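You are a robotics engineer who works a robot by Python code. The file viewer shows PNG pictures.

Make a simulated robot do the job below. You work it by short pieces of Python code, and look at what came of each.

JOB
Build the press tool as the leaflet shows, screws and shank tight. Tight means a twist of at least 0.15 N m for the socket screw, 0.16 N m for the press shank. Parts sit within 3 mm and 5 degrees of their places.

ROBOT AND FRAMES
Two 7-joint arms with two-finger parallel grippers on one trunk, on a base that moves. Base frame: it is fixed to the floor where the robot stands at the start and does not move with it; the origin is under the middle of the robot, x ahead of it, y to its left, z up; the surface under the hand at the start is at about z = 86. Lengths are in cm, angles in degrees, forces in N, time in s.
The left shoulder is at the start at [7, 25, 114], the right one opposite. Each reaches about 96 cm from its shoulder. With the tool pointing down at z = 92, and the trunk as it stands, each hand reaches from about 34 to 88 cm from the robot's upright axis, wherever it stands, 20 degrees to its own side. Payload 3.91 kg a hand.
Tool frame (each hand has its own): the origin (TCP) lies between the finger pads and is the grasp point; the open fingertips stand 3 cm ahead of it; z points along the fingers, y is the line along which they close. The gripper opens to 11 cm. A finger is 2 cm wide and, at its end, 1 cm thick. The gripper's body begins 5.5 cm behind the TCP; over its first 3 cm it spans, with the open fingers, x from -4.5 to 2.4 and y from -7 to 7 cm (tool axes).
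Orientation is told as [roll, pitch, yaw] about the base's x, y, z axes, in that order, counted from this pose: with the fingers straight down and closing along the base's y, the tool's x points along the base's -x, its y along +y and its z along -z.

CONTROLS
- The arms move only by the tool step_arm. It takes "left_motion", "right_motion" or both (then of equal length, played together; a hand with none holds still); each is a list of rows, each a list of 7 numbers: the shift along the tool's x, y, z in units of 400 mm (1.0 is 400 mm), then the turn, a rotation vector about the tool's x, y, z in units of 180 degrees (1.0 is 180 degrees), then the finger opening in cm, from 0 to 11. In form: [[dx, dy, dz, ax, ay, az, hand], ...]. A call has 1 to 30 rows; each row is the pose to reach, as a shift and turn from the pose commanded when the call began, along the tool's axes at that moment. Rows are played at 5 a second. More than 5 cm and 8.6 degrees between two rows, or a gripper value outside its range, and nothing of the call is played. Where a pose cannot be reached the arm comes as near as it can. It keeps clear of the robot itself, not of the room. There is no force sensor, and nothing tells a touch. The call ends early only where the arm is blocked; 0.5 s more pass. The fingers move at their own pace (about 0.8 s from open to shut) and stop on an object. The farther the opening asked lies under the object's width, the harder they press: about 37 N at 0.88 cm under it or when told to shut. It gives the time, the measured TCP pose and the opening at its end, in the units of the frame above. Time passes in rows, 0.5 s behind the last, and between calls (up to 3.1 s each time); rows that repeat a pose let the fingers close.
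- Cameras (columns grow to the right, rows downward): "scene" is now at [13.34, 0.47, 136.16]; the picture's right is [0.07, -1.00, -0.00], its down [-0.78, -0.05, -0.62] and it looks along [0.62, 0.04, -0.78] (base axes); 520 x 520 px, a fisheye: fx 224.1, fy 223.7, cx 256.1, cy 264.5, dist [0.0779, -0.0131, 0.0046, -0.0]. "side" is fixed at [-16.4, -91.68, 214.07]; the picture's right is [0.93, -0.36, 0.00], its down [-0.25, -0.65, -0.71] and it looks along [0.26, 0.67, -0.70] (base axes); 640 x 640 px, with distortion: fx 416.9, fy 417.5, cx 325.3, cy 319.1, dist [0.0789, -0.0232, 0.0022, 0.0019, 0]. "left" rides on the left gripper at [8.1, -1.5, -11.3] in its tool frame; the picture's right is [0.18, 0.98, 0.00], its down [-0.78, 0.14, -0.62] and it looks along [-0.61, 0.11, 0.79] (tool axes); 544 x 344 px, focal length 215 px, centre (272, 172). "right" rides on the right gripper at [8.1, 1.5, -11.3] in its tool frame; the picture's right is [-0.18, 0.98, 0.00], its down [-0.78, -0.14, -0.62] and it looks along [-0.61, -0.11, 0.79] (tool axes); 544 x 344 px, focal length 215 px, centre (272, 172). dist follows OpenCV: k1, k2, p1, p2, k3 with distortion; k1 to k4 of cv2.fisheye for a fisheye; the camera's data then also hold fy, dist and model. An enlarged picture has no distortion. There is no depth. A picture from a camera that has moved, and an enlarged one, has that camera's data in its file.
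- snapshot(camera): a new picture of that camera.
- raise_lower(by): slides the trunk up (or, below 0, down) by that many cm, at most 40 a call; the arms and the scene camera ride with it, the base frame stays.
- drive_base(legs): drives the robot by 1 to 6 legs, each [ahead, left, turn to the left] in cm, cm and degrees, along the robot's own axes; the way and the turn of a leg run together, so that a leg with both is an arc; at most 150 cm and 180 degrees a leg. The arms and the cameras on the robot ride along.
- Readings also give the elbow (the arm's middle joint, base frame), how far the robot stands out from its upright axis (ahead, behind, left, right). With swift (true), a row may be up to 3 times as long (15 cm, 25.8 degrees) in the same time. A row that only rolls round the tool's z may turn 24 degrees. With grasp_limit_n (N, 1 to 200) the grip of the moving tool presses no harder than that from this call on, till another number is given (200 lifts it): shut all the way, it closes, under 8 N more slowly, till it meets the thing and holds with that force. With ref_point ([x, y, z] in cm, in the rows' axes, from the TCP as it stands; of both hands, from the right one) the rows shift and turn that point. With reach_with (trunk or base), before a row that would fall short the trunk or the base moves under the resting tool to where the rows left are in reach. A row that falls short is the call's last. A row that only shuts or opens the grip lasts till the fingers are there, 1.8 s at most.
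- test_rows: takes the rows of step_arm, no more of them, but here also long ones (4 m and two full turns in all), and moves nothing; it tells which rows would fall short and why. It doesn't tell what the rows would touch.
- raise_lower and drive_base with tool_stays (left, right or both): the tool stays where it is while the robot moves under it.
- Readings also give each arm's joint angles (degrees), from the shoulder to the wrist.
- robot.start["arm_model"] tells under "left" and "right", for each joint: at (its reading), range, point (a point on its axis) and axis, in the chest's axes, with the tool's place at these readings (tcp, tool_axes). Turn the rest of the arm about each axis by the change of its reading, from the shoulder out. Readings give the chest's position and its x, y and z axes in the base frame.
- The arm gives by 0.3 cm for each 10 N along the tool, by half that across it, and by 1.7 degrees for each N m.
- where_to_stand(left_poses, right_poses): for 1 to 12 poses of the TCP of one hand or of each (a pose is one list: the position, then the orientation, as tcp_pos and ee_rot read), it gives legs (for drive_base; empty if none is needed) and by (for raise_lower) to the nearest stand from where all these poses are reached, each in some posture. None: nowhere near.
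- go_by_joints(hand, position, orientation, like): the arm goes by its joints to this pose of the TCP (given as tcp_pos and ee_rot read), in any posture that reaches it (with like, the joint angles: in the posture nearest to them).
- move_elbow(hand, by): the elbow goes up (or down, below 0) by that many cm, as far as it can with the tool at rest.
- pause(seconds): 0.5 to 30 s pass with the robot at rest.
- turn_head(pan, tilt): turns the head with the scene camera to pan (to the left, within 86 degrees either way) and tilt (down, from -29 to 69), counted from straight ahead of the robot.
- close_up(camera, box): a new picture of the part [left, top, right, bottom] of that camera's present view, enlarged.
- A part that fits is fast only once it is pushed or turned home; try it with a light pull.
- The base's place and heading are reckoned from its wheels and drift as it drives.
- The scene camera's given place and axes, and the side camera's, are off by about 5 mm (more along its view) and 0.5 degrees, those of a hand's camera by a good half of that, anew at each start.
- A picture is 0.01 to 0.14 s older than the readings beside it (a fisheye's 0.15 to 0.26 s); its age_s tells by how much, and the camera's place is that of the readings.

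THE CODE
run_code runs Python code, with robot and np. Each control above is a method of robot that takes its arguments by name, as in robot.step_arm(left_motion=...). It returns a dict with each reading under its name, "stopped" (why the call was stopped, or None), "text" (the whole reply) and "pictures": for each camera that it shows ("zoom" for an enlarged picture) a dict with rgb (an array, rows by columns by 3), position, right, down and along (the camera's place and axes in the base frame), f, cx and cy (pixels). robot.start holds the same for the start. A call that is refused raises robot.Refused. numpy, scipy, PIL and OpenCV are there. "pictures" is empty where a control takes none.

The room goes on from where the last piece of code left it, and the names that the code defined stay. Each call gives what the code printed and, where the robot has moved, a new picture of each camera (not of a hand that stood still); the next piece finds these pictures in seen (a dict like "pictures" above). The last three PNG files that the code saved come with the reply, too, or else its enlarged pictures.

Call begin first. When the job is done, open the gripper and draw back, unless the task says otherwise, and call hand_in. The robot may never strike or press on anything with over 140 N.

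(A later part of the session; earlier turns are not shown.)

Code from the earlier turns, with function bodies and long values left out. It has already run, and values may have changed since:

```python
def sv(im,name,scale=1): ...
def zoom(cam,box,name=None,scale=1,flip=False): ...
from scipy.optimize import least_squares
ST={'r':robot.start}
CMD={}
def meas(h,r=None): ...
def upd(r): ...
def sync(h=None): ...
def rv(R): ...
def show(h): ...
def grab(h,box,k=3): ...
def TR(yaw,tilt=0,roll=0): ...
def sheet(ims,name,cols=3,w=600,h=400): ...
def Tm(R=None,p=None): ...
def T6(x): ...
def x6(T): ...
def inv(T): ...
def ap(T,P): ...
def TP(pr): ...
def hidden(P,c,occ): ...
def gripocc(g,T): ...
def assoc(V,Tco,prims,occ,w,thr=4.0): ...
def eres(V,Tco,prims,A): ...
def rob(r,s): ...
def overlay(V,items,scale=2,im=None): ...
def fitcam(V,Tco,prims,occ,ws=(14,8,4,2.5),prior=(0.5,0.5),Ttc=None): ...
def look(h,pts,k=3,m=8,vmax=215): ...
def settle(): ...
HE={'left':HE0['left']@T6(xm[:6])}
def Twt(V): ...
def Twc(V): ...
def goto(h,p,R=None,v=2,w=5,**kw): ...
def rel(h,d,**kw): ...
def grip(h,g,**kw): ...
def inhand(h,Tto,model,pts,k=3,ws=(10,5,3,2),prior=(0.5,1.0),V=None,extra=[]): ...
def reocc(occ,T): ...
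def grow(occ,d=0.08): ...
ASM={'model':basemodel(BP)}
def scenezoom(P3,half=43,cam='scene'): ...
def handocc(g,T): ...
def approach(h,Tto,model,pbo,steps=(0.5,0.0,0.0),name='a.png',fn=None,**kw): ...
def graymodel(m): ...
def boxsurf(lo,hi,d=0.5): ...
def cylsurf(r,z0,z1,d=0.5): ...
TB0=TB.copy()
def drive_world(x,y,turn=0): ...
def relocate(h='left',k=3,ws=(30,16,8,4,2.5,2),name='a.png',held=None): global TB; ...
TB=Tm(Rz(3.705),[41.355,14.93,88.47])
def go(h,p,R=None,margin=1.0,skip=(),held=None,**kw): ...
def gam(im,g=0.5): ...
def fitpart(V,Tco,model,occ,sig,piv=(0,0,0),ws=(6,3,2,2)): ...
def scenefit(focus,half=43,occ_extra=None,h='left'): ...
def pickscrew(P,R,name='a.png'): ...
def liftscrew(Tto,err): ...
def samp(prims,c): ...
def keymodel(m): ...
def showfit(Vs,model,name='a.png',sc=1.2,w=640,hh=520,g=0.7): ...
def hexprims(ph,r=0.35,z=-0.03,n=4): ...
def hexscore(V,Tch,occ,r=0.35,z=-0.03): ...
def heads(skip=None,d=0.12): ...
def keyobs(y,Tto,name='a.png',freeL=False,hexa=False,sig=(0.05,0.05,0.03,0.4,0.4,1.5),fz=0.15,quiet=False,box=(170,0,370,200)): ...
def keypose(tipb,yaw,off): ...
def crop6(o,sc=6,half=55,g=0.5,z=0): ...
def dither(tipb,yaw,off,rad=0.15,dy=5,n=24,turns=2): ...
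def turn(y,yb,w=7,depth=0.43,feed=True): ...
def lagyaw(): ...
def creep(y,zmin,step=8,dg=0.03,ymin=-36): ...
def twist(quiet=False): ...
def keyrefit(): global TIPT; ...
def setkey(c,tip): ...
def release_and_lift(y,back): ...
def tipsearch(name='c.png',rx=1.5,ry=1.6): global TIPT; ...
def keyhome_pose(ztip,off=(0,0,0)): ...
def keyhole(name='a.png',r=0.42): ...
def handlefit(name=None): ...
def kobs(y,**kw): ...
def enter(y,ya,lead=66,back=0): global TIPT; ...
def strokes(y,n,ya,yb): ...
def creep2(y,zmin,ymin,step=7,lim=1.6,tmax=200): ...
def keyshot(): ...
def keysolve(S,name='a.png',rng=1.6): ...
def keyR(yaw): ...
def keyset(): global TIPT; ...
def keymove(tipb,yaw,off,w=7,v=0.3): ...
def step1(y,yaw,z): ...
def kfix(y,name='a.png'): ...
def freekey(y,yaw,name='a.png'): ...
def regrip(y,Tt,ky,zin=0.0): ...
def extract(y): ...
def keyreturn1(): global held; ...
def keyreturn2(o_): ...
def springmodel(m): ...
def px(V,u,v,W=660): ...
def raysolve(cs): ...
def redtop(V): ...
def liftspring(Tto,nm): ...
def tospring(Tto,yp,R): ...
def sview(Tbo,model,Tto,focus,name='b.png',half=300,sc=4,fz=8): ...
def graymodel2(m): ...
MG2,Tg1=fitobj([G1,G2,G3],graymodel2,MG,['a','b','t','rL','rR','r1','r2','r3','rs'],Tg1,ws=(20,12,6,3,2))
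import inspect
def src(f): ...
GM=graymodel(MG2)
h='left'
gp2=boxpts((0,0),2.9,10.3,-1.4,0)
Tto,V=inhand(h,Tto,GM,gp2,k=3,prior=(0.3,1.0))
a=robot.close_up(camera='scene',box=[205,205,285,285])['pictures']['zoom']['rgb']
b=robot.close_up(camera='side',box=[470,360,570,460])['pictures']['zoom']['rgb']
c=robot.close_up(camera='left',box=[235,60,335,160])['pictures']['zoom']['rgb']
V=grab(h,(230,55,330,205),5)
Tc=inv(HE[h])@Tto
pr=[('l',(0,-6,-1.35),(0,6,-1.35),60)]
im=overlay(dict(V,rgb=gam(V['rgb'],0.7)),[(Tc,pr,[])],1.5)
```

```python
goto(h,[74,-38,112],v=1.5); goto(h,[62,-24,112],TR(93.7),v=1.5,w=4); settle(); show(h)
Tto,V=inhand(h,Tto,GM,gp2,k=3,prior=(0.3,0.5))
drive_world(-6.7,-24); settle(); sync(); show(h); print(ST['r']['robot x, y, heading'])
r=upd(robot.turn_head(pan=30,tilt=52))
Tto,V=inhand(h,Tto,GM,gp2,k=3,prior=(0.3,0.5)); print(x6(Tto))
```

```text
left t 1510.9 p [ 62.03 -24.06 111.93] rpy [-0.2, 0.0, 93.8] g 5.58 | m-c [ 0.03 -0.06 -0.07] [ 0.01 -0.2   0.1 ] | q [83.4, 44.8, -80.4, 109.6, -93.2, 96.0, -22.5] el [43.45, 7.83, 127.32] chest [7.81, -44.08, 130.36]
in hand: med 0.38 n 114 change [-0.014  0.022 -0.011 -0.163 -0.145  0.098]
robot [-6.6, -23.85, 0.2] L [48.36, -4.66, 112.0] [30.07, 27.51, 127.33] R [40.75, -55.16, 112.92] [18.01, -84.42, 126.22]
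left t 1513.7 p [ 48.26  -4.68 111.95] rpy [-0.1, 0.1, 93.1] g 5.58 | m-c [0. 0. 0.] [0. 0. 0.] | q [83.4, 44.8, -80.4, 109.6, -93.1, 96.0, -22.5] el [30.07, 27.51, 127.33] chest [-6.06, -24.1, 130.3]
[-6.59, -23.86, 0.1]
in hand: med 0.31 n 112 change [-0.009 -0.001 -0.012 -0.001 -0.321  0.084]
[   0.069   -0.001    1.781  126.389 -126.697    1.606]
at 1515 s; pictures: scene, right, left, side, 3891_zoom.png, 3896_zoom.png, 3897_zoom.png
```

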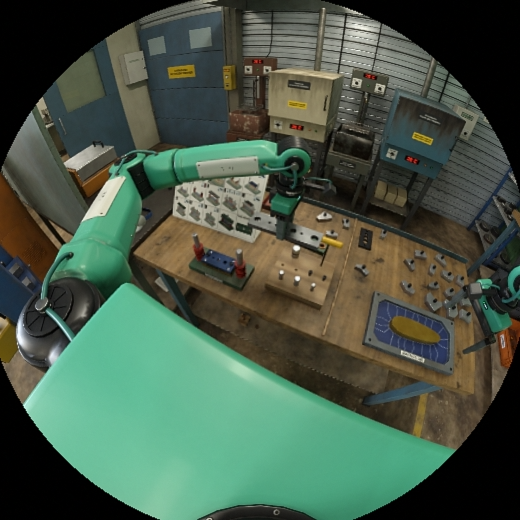

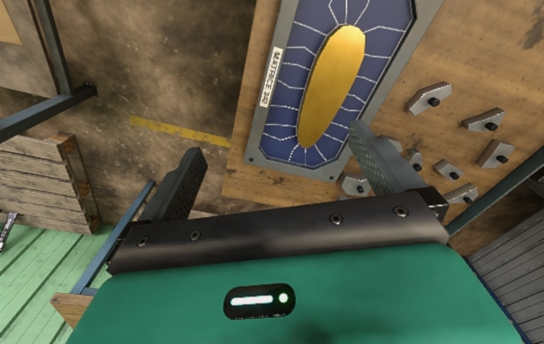

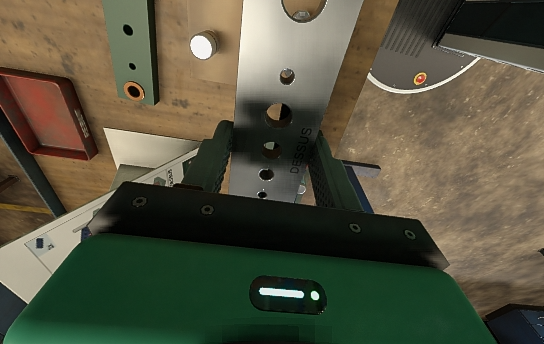

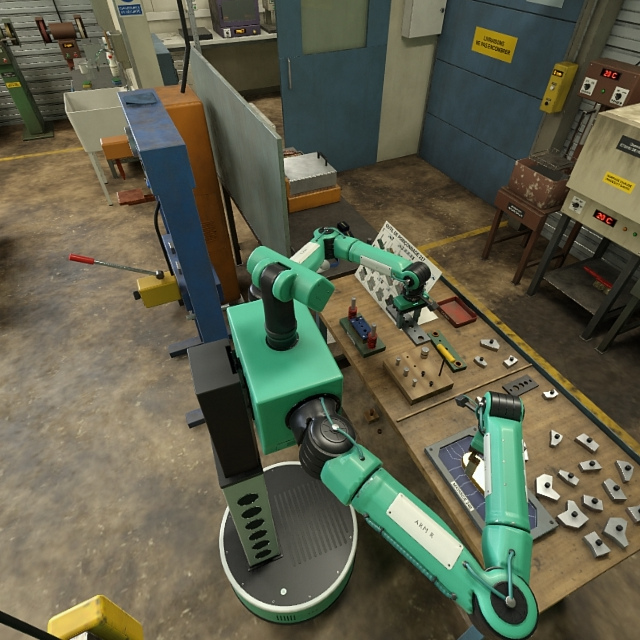

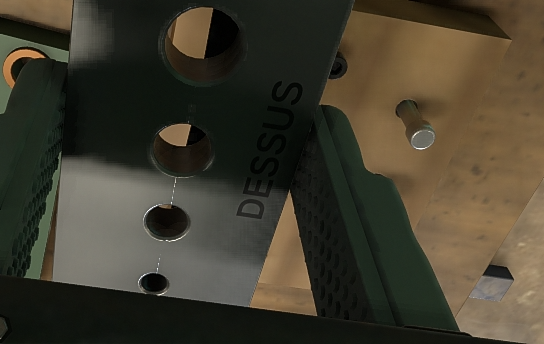

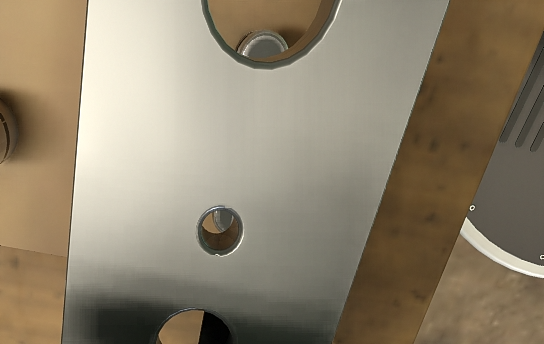

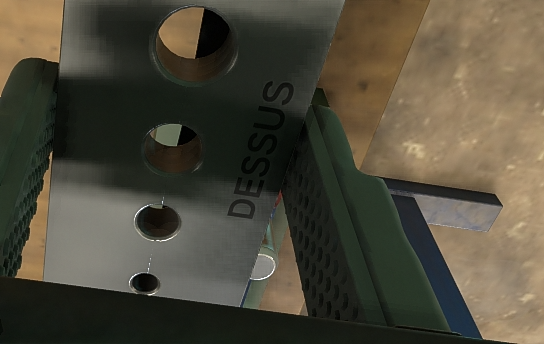

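```python
heldg=ap(Tto,boxsurf((-2.8,-10.2,-1.35),(2.8,10.2,0))) if 'lo' in str(inspect.signature(boxsurf)) else None
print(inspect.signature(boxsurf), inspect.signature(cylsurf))
G=np.array([[x,y,z] for x in (-2.8,0,2.8) for y in np.linspace(-10.2,10.2,15) for z in (-1.35,0)])
heldg=ap(Tto,G)
go(h,[35.5,12,109],TR(93.7),margin=2,held=heldg,v=1.5); settle(); show(h)
V=relocate(held=(Tto,GM)); TB[2,3]=88.47; ST['drift']=TB0@inv(TB)
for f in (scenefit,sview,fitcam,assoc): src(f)
```

```text
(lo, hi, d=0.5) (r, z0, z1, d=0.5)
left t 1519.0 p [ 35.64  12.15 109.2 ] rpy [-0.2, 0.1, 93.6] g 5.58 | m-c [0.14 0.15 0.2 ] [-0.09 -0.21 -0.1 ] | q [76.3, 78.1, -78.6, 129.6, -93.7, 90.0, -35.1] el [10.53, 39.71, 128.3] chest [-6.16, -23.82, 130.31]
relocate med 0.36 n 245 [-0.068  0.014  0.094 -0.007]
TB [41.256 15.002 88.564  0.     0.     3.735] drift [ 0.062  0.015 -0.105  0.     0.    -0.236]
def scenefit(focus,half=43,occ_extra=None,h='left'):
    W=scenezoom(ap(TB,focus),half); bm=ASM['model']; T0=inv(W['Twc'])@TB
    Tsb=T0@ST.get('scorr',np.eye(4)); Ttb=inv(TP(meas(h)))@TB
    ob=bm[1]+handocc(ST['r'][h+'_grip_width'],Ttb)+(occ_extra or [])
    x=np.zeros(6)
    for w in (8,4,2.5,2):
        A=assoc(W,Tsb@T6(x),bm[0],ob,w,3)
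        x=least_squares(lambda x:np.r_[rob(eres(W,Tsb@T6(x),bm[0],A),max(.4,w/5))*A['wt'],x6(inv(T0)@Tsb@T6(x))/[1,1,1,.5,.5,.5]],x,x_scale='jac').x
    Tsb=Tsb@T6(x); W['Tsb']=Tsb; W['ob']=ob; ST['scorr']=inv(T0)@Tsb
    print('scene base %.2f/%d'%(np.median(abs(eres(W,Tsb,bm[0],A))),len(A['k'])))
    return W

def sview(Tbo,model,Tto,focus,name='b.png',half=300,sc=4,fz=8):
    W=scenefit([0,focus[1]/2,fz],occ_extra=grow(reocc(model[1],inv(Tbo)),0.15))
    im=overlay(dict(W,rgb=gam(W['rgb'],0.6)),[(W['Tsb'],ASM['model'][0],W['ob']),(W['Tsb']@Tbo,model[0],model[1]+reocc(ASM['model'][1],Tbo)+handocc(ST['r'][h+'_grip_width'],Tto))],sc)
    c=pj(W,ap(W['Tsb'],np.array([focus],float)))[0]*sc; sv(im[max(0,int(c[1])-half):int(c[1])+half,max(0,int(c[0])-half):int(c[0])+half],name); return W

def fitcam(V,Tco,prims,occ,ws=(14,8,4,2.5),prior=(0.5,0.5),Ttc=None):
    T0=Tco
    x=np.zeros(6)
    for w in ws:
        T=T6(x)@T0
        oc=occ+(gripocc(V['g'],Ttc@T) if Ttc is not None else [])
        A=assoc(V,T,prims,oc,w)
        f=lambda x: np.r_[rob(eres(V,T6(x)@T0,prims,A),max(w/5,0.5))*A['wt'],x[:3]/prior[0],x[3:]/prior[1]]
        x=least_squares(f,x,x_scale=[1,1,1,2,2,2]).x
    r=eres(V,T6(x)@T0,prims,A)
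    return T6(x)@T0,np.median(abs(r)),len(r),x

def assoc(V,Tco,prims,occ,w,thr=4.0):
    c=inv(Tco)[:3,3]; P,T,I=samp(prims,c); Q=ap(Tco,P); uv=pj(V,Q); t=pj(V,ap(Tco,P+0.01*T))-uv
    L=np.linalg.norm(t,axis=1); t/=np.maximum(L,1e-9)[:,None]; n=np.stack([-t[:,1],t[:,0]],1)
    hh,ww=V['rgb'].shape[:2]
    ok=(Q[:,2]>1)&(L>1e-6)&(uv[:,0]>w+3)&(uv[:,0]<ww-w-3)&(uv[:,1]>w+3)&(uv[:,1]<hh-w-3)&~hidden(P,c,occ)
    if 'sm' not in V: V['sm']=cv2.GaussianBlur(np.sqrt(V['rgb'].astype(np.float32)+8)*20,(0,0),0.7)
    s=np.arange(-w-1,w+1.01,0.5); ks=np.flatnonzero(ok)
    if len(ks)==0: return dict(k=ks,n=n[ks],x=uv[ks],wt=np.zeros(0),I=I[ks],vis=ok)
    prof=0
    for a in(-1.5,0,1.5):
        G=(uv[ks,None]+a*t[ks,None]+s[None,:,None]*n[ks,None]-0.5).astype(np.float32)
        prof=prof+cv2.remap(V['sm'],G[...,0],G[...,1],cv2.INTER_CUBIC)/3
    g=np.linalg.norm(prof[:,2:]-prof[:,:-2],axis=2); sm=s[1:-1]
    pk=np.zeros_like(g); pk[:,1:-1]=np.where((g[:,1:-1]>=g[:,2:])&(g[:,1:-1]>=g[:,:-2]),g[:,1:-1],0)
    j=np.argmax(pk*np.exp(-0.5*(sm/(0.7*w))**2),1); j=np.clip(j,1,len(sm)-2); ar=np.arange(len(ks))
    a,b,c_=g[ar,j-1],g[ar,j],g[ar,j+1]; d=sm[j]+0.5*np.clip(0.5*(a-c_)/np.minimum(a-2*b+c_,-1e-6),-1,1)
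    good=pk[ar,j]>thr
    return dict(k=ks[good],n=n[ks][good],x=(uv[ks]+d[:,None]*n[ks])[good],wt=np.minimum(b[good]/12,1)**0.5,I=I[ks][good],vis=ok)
at 1519 s; pictures: scene, left, side, a.png
```

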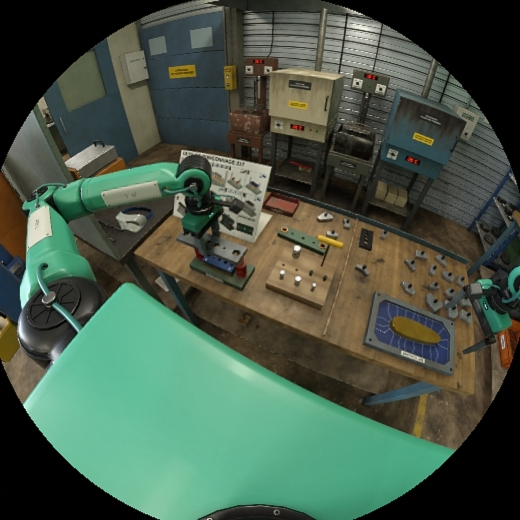

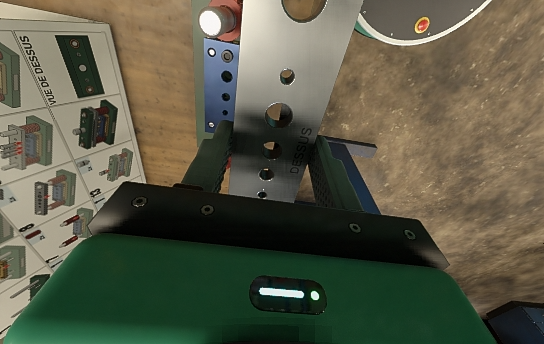

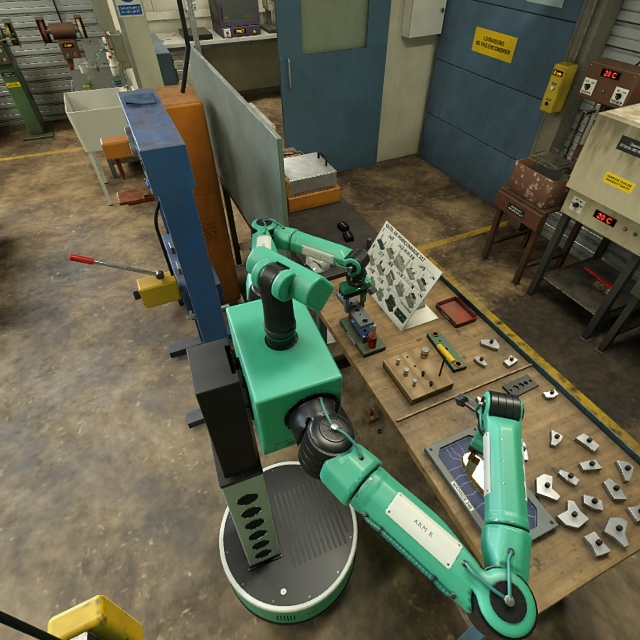

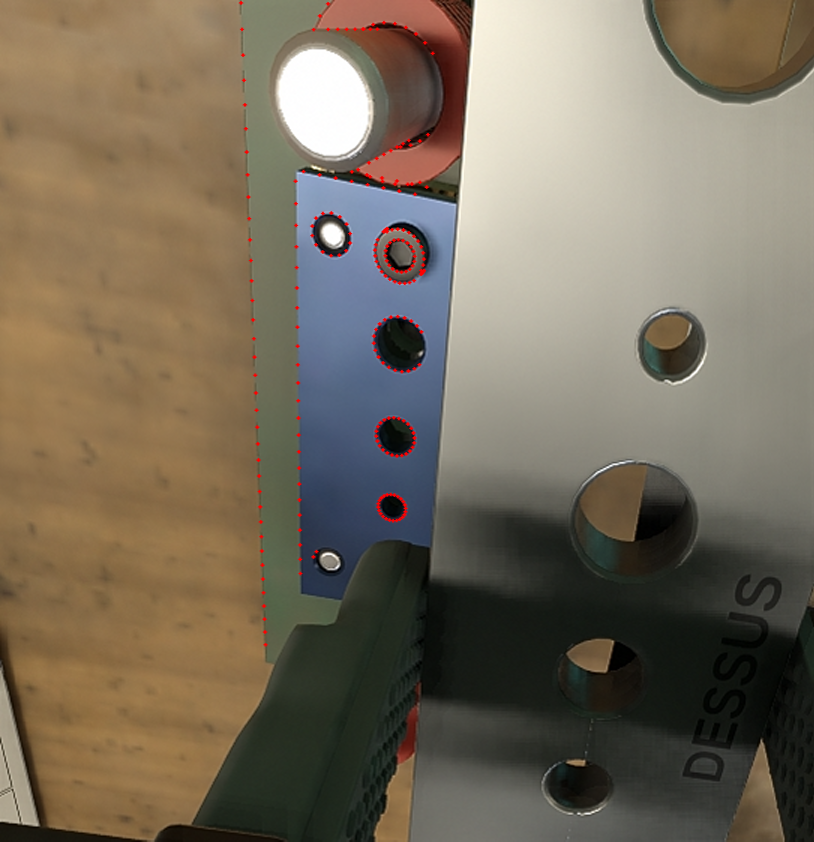

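```python
for q in ASM['model'][0]:
    print(q[0],[np.round(a,2).tolist() if hasattr(a,'__len__') and not isinstance(a,str) else round(float(a),2) for a in q[1:]])
print([ (o[0],)+tuple(np.round(a,2).tolist() for a in o[1:]) for o in ASM['model'][1]])
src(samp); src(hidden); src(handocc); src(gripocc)
```

```text
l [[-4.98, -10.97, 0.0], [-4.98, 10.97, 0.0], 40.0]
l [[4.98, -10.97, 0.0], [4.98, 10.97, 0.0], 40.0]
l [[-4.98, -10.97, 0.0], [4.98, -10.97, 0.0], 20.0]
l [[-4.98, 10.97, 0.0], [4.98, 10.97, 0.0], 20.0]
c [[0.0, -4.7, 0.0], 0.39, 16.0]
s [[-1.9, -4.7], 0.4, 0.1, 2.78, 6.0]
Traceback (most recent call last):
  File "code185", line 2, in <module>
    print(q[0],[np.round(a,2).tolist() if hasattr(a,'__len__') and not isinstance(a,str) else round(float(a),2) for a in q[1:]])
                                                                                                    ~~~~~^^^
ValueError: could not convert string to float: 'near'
at 1519 s; pictures: none, as the robot has not moved
```

```python
def f_(a):
    try: return np.round(np.array(a,float),2).tolist()
    except: return a
for q in ASM['model'][0]: print(q[0],[f_(a) for a in q[1:]])
print([(o[0],)+tuple(f_(a) for a in o[1:]) for o in ASM['model'][1]])
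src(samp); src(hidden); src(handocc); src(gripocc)
```

```text
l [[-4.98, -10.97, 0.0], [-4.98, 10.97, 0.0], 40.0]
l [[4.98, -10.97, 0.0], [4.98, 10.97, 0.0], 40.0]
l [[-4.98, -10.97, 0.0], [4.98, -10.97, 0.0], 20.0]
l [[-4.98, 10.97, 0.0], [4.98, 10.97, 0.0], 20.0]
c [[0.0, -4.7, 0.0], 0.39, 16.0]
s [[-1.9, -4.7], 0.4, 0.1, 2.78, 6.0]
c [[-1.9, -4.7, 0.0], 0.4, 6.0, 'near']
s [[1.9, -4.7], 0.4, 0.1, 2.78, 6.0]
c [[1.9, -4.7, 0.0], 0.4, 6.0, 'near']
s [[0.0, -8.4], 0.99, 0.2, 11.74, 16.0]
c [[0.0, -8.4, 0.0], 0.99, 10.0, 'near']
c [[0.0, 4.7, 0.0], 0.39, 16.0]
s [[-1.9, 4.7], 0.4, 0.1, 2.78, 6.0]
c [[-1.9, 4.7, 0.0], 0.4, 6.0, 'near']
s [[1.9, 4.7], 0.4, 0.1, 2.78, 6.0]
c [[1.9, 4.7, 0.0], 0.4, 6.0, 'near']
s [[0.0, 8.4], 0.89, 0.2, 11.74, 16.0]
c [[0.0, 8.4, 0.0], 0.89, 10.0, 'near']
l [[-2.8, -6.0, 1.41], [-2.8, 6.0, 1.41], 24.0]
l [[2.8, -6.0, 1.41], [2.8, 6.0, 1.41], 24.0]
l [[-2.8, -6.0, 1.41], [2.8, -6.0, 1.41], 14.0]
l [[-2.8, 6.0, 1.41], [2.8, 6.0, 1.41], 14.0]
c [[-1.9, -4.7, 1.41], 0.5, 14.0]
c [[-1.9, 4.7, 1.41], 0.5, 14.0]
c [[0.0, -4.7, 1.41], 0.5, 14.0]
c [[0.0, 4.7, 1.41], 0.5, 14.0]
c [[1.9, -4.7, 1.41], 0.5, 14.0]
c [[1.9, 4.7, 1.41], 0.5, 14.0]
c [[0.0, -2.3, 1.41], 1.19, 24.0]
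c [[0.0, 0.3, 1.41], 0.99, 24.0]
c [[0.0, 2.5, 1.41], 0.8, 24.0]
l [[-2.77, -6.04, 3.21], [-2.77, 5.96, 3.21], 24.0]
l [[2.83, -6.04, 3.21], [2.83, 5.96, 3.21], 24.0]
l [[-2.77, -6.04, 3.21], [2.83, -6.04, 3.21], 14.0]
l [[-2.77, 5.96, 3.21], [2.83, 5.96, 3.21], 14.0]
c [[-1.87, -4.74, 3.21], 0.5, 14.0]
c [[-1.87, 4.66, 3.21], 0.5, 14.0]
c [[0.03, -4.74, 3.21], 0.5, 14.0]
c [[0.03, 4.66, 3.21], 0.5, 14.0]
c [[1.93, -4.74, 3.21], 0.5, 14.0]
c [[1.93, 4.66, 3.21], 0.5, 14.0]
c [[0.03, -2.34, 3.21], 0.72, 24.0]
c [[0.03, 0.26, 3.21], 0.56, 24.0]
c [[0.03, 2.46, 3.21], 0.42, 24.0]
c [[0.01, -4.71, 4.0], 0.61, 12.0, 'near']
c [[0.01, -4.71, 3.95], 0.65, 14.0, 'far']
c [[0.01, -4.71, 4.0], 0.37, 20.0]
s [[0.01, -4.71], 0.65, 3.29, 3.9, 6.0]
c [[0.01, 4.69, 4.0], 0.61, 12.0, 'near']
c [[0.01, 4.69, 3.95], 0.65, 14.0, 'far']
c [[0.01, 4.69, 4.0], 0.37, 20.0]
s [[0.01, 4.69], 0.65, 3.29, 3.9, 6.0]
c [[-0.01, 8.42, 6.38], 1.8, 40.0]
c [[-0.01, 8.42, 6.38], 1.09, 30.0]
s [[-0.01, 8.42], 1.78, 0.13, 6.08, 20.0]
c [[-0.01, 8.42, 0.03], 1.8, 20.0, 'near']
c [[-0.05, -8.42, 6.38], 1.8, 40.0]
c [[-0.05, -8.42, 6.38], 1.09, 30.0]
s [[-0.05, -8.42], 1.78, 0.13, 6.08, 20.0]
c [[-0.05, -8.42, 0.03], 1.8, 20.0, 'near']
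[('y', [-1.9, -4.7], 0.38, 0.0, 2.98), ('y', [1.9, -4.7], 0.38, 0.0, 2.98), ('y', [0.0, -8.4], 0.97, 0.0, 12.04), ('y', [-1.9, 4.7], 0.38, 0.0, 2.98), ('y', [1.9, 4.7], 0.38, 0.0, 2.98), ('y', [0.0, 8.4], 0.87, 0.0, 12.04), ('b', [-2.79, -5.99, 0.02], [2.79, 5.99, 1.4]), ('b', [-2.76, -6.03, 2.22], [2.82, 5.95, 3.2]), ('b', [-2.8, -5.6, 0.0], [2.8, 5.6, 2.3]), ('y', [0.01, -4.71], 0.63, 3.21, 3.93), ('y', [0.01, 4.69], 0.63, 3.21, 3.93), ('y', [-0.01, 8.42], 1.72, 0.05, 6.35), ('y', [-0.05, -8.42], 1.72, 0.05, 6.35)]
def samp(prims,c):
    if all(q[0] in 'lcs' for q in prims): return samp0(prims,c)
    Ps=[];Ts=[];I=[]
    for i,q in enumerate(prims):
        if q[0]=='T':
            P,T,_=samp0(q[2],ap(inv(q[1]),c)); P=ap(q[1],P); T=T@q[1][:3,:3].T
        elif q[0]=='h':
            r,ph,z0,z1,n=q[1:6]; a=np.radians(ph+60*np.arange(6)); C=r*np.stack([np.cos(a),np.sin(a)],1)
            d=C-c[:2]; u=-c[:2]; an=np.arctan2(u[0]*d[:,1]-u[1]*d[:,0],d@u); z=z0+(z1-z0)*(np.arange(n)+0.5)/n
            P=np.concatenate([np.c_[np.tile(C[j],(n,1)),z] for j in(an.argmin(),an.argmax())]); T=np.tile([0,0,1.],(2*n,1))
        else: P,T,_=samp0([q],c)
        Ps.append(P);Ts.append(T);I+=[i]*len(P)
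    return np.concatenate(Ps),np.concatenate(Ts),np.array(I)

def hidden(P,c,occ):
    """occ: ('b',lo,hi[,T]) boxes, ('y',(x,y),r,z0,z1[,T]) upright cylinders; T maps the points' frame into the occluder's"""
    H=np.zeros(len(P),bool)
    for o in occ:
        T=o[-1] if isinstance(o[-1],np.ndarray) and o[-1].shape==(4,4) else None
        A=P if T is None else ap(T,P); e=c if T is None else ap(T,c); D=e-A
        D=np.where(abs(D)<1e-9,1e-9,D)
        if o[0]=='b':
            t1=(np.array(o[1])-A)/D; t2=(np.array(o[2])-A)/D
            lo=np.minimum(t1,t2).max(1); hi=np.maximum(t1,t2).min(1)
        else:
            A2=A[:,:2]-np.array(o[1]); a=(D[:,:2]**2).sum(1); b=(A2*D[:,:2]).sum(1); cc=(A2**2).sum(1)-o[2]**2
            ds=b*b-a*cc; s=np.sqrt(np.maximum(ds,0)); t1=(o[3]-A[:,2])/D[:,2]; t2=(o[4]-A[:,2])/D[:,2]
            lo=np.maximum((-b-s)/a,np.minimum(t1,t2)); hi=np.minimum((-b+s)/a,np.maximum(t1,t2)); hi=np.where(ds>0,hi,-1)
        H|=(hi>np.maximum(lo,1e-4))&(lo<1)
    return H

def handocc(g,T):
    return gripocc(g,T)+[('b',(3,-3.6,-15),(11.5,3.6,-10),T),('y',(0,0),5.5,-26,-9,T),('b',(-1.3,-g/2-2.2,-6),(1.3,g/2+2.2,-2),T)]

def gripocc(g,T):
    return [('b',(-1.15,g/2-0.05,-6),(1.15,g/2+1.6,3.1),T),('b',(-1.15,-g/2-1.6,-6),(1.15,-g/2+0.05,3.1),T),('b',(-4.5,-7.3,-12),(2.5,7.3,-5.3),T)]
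at 1519 s; pictures: none, as the robot has not moved
```

```python
def hidden(P,c,occ):
    """occ: ('b',lo,hi[,holes][,T]) boxes (holes: list of (x,y,r) through z), ('y',(x,y),r,z0,z1[,T]) upright cylinders"""
    H=np.zeros(len(P),bool)
    for o in occ:
        T=o[-1] if isinstance(o[-1],np.ndarray) and o[-1].shape==(4,4) else None
        A=P if T is None else ap(T,P); e=c if T is None else ap(T,c); D=e-A
        D=np.where(abs(D)<1e-9,1e-9,D); thru=False
        if o[0]=='b':
            t1=(np.array(o[1])-A)/D; t2=(np.array(o[2])-A)/D
            lo=np.minimum(t1,t2).max(1); hi=np.maximum(t1,t2).min(1)
            if len(o)>3 and isinstance(o[3],list):
                Q1=A[:,:2]+np.maximum(lo,0)[:,None]*D[:,:2]; Q2=A[:,:2]+hi[:,None]*D[:,:2]; thru=np.zeros(len(P),bool)
                for x,y,r in o[3]: thru|=(np.linalg.norm(Q1-[x,y],axis=1)<r)&(np.linalg.norm(Q2-[x,y],axis=1)<r)
        else:
            A2=A[:,:2]-np.array(o[1]); a=(D[:,:2]**2).sum(1); b=(A2*D[:,:2]).sum(1); cc=(A2**2).sum(1)-o[2]**2
            ds=b*b-a*cc; s=np.sqrt(np.maximum(ds,0)); t1=(o[3]-A[:,2])/D[:,2]; t2=(o[4]-A[:,2])/D[:,2]
            lo=np.maximum((-b-s)/a,np.minimum(t1,t2)); hi=np.minimum((-b+s)/a,np.maximum(t1,t2)); hi=np.where(ds>0,hi,-1)
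        H|=(hi>np.maximum(lo,1e-4))&(lo<1)&~np.array(thru)
    return H
PT=[('c',(0,-8.4,12.35),0.75,36),('c',(0,8.4,12.35),0.65,36)]
im=overlay(V,[(inv(Twc(V))@TB@Tm(p=[0,0,0.094]),PT,[])],2); sv(im[:500,250:800],'c.png')
# in-hand pose with little freedom to roll in the flat pads
Tn=Tm(np.array([[0,-1,0],[-1,0,0],[0,0,-1.]]),Tto[:3,3]); print('vs ideal',x6(inv(Tn)@Tto))
V2=look(h,ap(TP(meas(h))@Tto,gp2),3)
Tcp,e,n,x=fitpart(V2,inv(HE[h])@Tn,GM,[],(0.1,0.1,0.05,0.7,0.15,0.5)); Tto=HE[h]@Tcp; print(e,n,x)
Rd=TB[:3,:3]@Tto[:3,:3].T; print('tool turn from upright',rv(Rd@TR(93.735).T))
heldg=ap(Tto,G)
go(h,ap(TB,[0,0,15.3])-Rd@Tto[:3,3]-[0.2,0.1,0],Rd,margin=0.8,held=heldg,v=1); settle(); show(h)
W=scenezoom(ap(TB,[0,0,10]),43); sv(gam(W['rgb'],0.7),'b.png',2)
V=grab(h,(200,0,380,200),3); sv(V['rgb'],'a.png',1.5)
```

```text
vs ideal [ 0.     0.     0.    -0.004  1.459  0.139]
0.24872072789773847 114 [-0.007 -0.004  0.005 -0.018  0.011  0.156]
tool turn from upright [ 0.018 -0.01  -0.156]
left t 1522.1 p [ 40.93  15.11 105.7 ] rpy [-0.2, 0.1, 93.6] g 5.58 | m-c [-0.127  0.136  0.154] [-0.11 -0.2   0.02] | q [76.2, 75.1, -82.5, 118.6, -96.2, 86.2, -42.8] el [12.52, 39.02, 127.55] chest [-6.27, -23.91, 130.1]
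at 1522 s; pictures: scene, left, side, c.png, b.png, a.png
```

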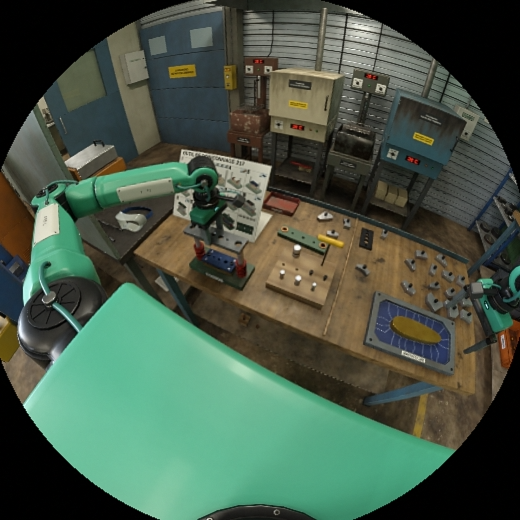

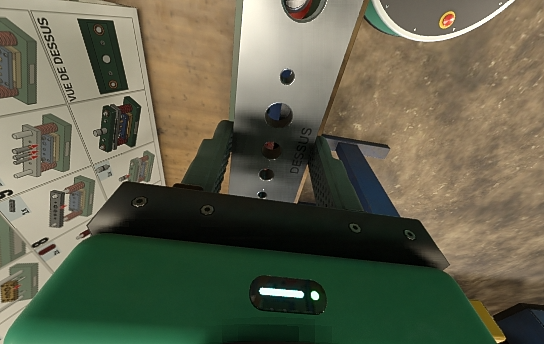

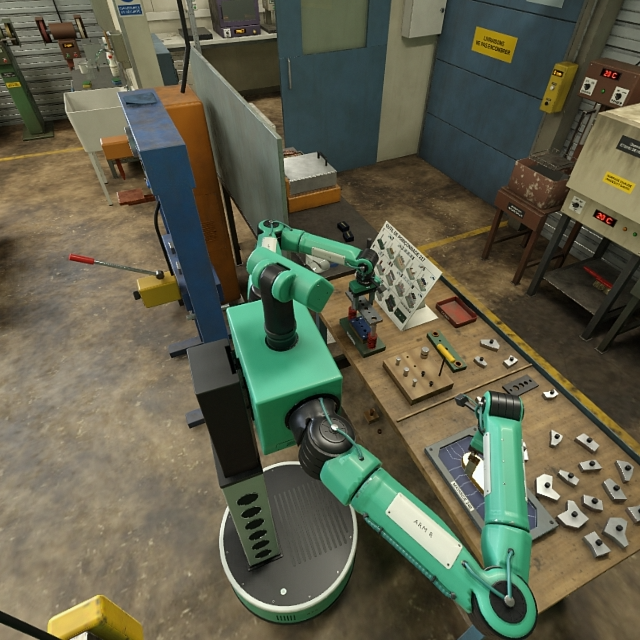

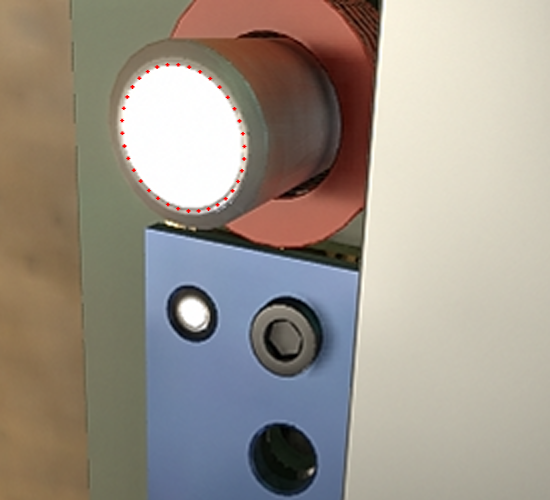

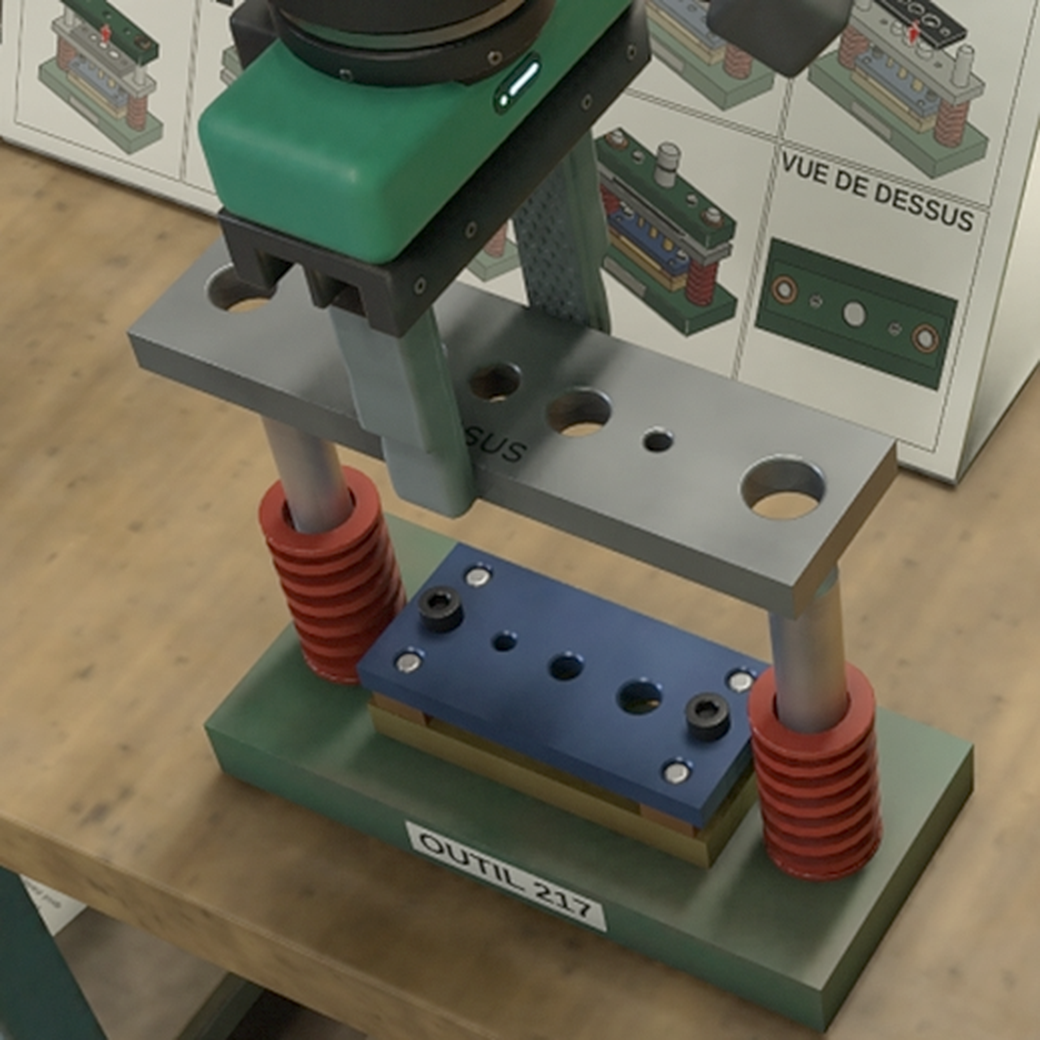

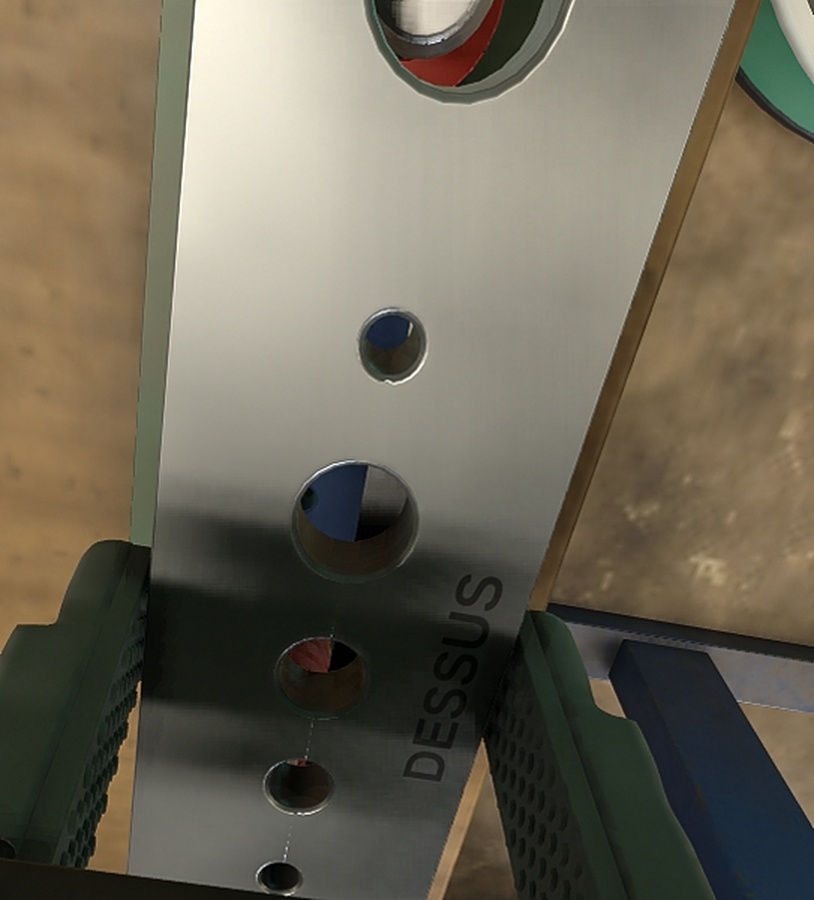

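```python
def plateedges(a,b,t):
    return [('l',(-a,-b,-t),(-a,b,-t),30),('l',(-a,-b,-t),(a,-b,-t),10)]+[('l',(x,y,-t+.15),(x,y,-.15),3) for x,y in ((-a,-b),(-a,b),(a,-b))]
a_,b_,t_=MG2['a'],MG2['b'],MG2['t']
GH=[(0,-8.4,1.0),(0,8.4,0.9),(0,-2.3,0.78),(0,0.3,0.62),(0,2.5,0.47),(0,4.7,0.3),(0,-4.7,0.3)]
GM=(graymodel(MG2)[0],[('b',(-a_+.01,-b_+.01,-t_+.01),(a_-.01,b_-.01,-.01),GH)])
GMs=(GM[0]+plateedges(a_,b_,t_),GM[1])
def gocc(occ,d):   # grow the outline, keep the holes
    return grow(occ,d)
def obs3(h,Tto,model,smodel,box=(200,0,380,200),k=3,hbox=(262,0,342,50),sig=(0.05,0.05,0.05,0.7,0.1,0.3),name='a.png',extra=PT,fz=10,wS=1.0):
    H=HE[h]; bm=ASM['model']; bp=bm[0]+extra
    V=grab(h,box,k); V6=grab(h,hbox,6)
    Tcp,e1,n1,x1=fitpart(V,inv(H)@Tto,model,[],sig); Tto=H@Tcp
    Tbt0=inv(TB)@Twt(V)
    W=scenefit([0,0,fz],occ_extra=grow(reocc(smodel[1],inv(Tbt0@Tto)),0.3)); Tsb=W['Tsb']
    x=np.zeros(9); sg=np.array([.5,.5,.1,.1,.1,.3,.05,.05,.05])
    def un(x):
        d=T6(x[:6]); return Tm(d[:3,:3]@Tbt0[:3,:3],Tbt0[:3,3]+x[:3])
    for w in (7,4,2.5,2):
        Tbt=un(x); Tcb=inv(Tbt@H); Tbo=Tbt@Tto
        ob=bm[1]+grow(reocc(model[1],inv(Tbo)),0.08)+gripocc(V['g'],inv(Tbt))
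        oo=smodel[1]+reocc(bm[1],Tbo)+grow(handocc(V['g'],Tto),0.2)
        A=assoc(V,Tcb,bm[0],ob,w); A6=assoc(V6,Tcb,extra,ob,w*1.5); AS=assoc(W,Tsb@Tbo,smodel[0],oo,w,3)
        def f(x):
            Tbt=un(x); Tcb=inv(Tbt@H)
            return np.r_[rob(eres(V,Tcb,bm[0],A),max(w/5,.5))*A['wt'],rob(eres(V6,Tcb,extra,A6),max(w/4,.7))*A6['wt'],
                         wS*rob(eres(W,Tsb@Tm(p=x[6:])@Tbt@Tto,smodel[0],AS),max(w/5,.4))*AS['wt'],x/sg]
        x=least_squares(f,x,x_scale=sg).x
    Tbt=un(x); Tbo=Tbt@Tto; Tcb=inv(Tbt@H); md=lambda r: np.median(abs(r)) if len(r) else 0
    print('part %.2f/%d'%(e1,n1),'slip',x1,'| base %.2f/%d top %.2f/%d head %.2f/%d'%(md(eres(V,Tcb,bm[0],A)),len(A['k']),md(eres(V6,Tcb,extra,A6)),len(A6['k']),md(eres(W,Tsb@Tm(p=x[6:])@Tbo,smodel[0],AS)),len(AS['k'])),'hs',x[6:])
    print('   in base',x6(Tbo),'| holes',ap(Tbo,[0,-8.4,0])-[0,-8.4,0],ap(Tbo,[0,8.4,0])-[0,8.4,0],'| vis-cmd',ap(TB,Tbt[:3,3])-CMD[h][0],'m-c',meas(h)[0]-CMD[h][0])
    if name:
        i1=overlay(dict(V6,rgb=gam(V6['rgb'],0.7)),[(Tcb,extra,ob),(Tcp,model[0],model[1])],1.5)
        i2=overlay(dict(W,rgb=gam(W['rgb'],0.7)),[(Tsb,bm[0],W['ob']),(Tsb@Tbo,smodel[0],oo)],2)
        i3=overlay(V,[(Tcb,bp,ob),(Tcp,model[0],model[1]+gripocc(V['g'],Tto))],1.5)
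        sheet([i1,i3],name,2,800,800); sv(i2,'b.png')
    ST['V']=V
    return Tbo,Tto
Tbo,Tto=obs3(h,Tto,GM,GMs)
```

```text
scene base 0.36/657
part 0.27/116 slip [ 0.    -0.001  0.002 -0.105  0.012 -0.015] | base 0.19/38 top 0.22/11 head 0.39/171 hs [-0.016  0.007 -0.003]
   in base [-0.223  0.088 15.436 -0.151 -0.093 -0.014] | holes [-0.225  0.088 15.458] [-0.221  0.088 15.414] | vis-cmd [-0.032  0.175  0.134] m-c [-0.127  0.136  0.154]
at 1522 s; pictures: a.png, b.png
```

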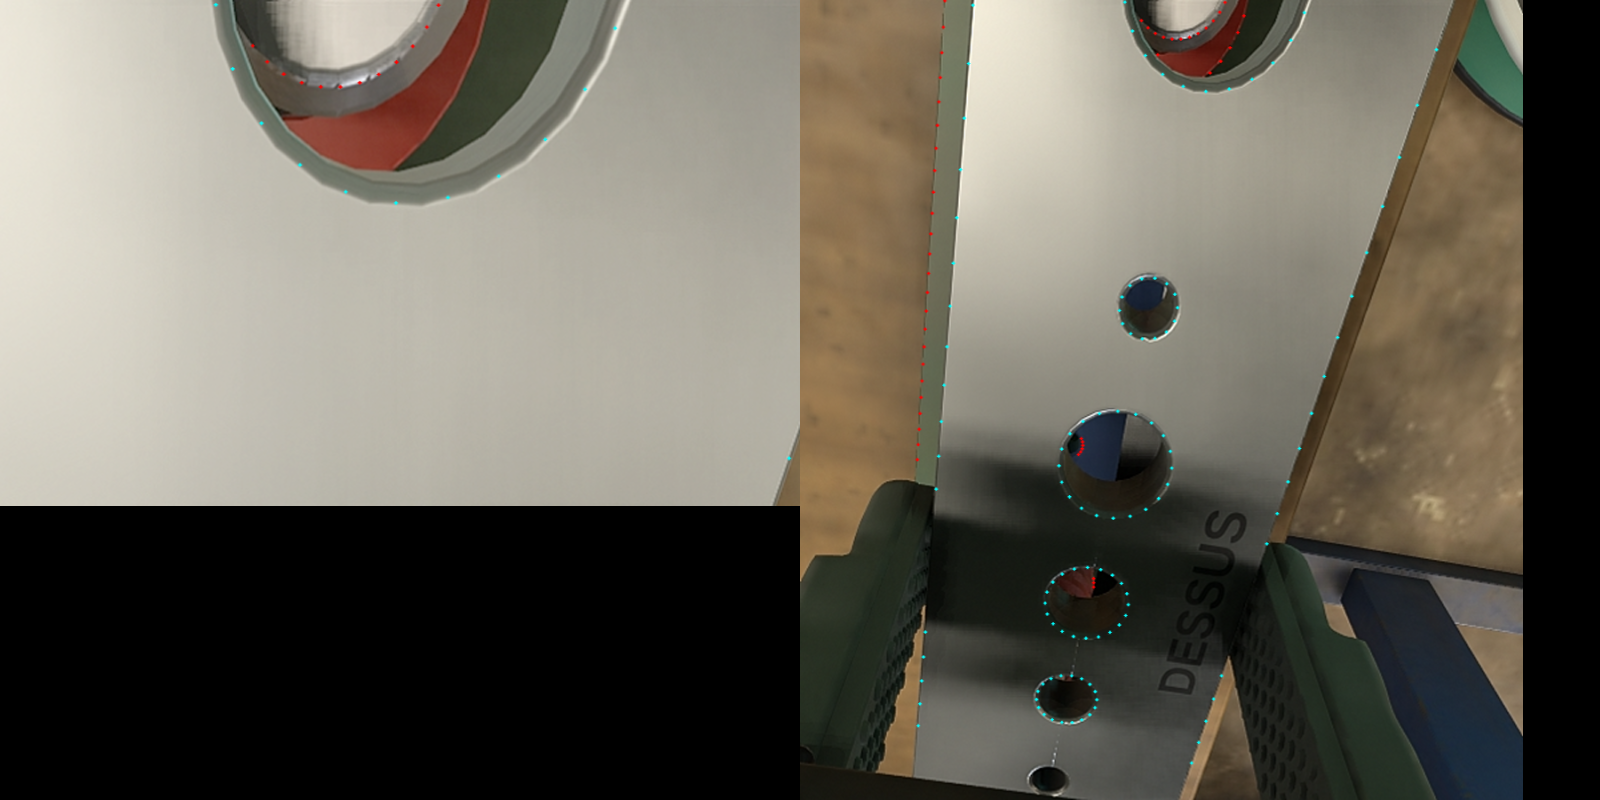

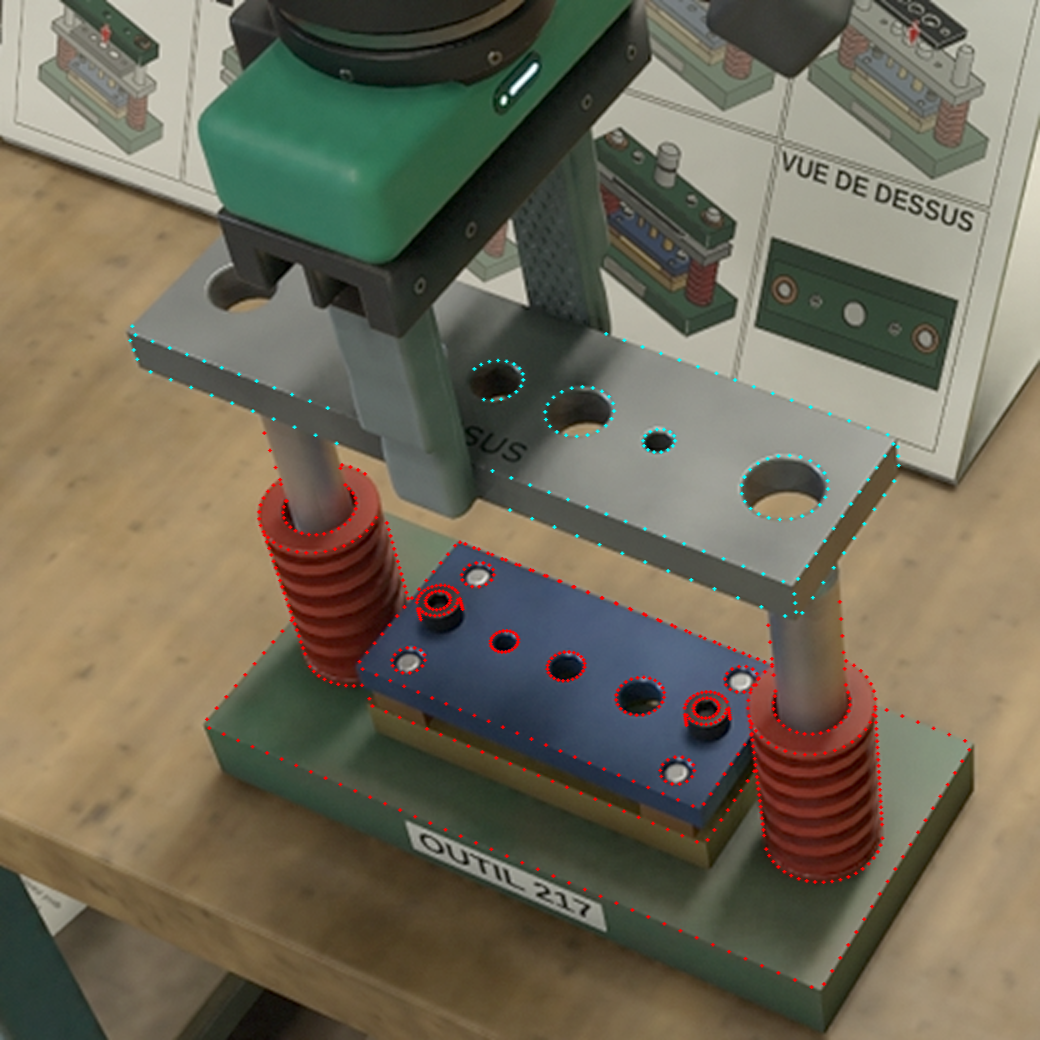

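```python
fn3=lambda h,Tto,model,**kw: obs3(h,Tto,model,GMs,**kw)
Tbo,Tto,o=approach(h,Tto,GM,[0,0,14.0],steps=(0.4,0.0,0.0),fn=fn3); print(o)
```

```text
scene base 0.38/656
part 0.25/116 slip [ 0.    -0.     0.    -0.011  0.011 -0.001] | base 0.20/38 top 0.19/11 head 0.39/171 hs [-0.015  0.007 -0.001]
   in base [-0.222  0.088 15.439 -0.16  -0.079 -0.018] | holes [-0.225  0.088 15.463] [-0.22   0.088 15.416] | vis-cmd [-0.032  0.175  0.137] m-c [-0.127  0.136  0.154]
scene base 0.42/633
part 0.33/114 slip [-0.     0.     0.002  0.008  0.01  -0.001] | base 0.27/34 top 0.47/13 head 0.36/166 hs [-0.026  0.037 -0.006]
   in base [-0.002 -0.102 14.362 -0.237 -0.277 -0.127] | holes [-0.021 -0.102 14.397] [ 0.016 -0.102 14.328] | vis-cmd [-0.033  0.075  0.097] m-c [-0.105  0.089 -0.007]
scene base 0.41/626
part 0.28/116 slip [ 0.     0.001 -0.001 -0.004  0.011  0.004] | base 0.24/32 top 0.66/14 head 0.35/169 hs [0.019 0.016 0.023]
   in base [ 0.011 -0.019 13.801 -0.194 -0.175 -0.051] | holes [ 0.003 -0.019 13.83 ] [ 0.018 -0.019 13.773] | vis-cmd [-0.02   0.09  -0.087] m-c [-0.052  0.031 -0.032]
scene base 0.41/629
part 0.29/114 slip [-0.001  0.    -0.     0.007  0.01   0.013] | base 0.32/33 top 1.25/14 head 0.28/169 hs [-0.003  0.003  0.004]
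   in base [ 0.007 -0.009 13.959 -0.234 -0.2   -0.108] | holes [-0.009 -0.009 13.993] [ 0.023 -0.009 13.925] | vis-cmd [-0.018  0.091 -0.029] m-c [ 0.014 -0.008 -0.131]
[-0.016  0.093 -0.005]
at 1526 s; pictures: scene, left, side, a.png, b.png
```

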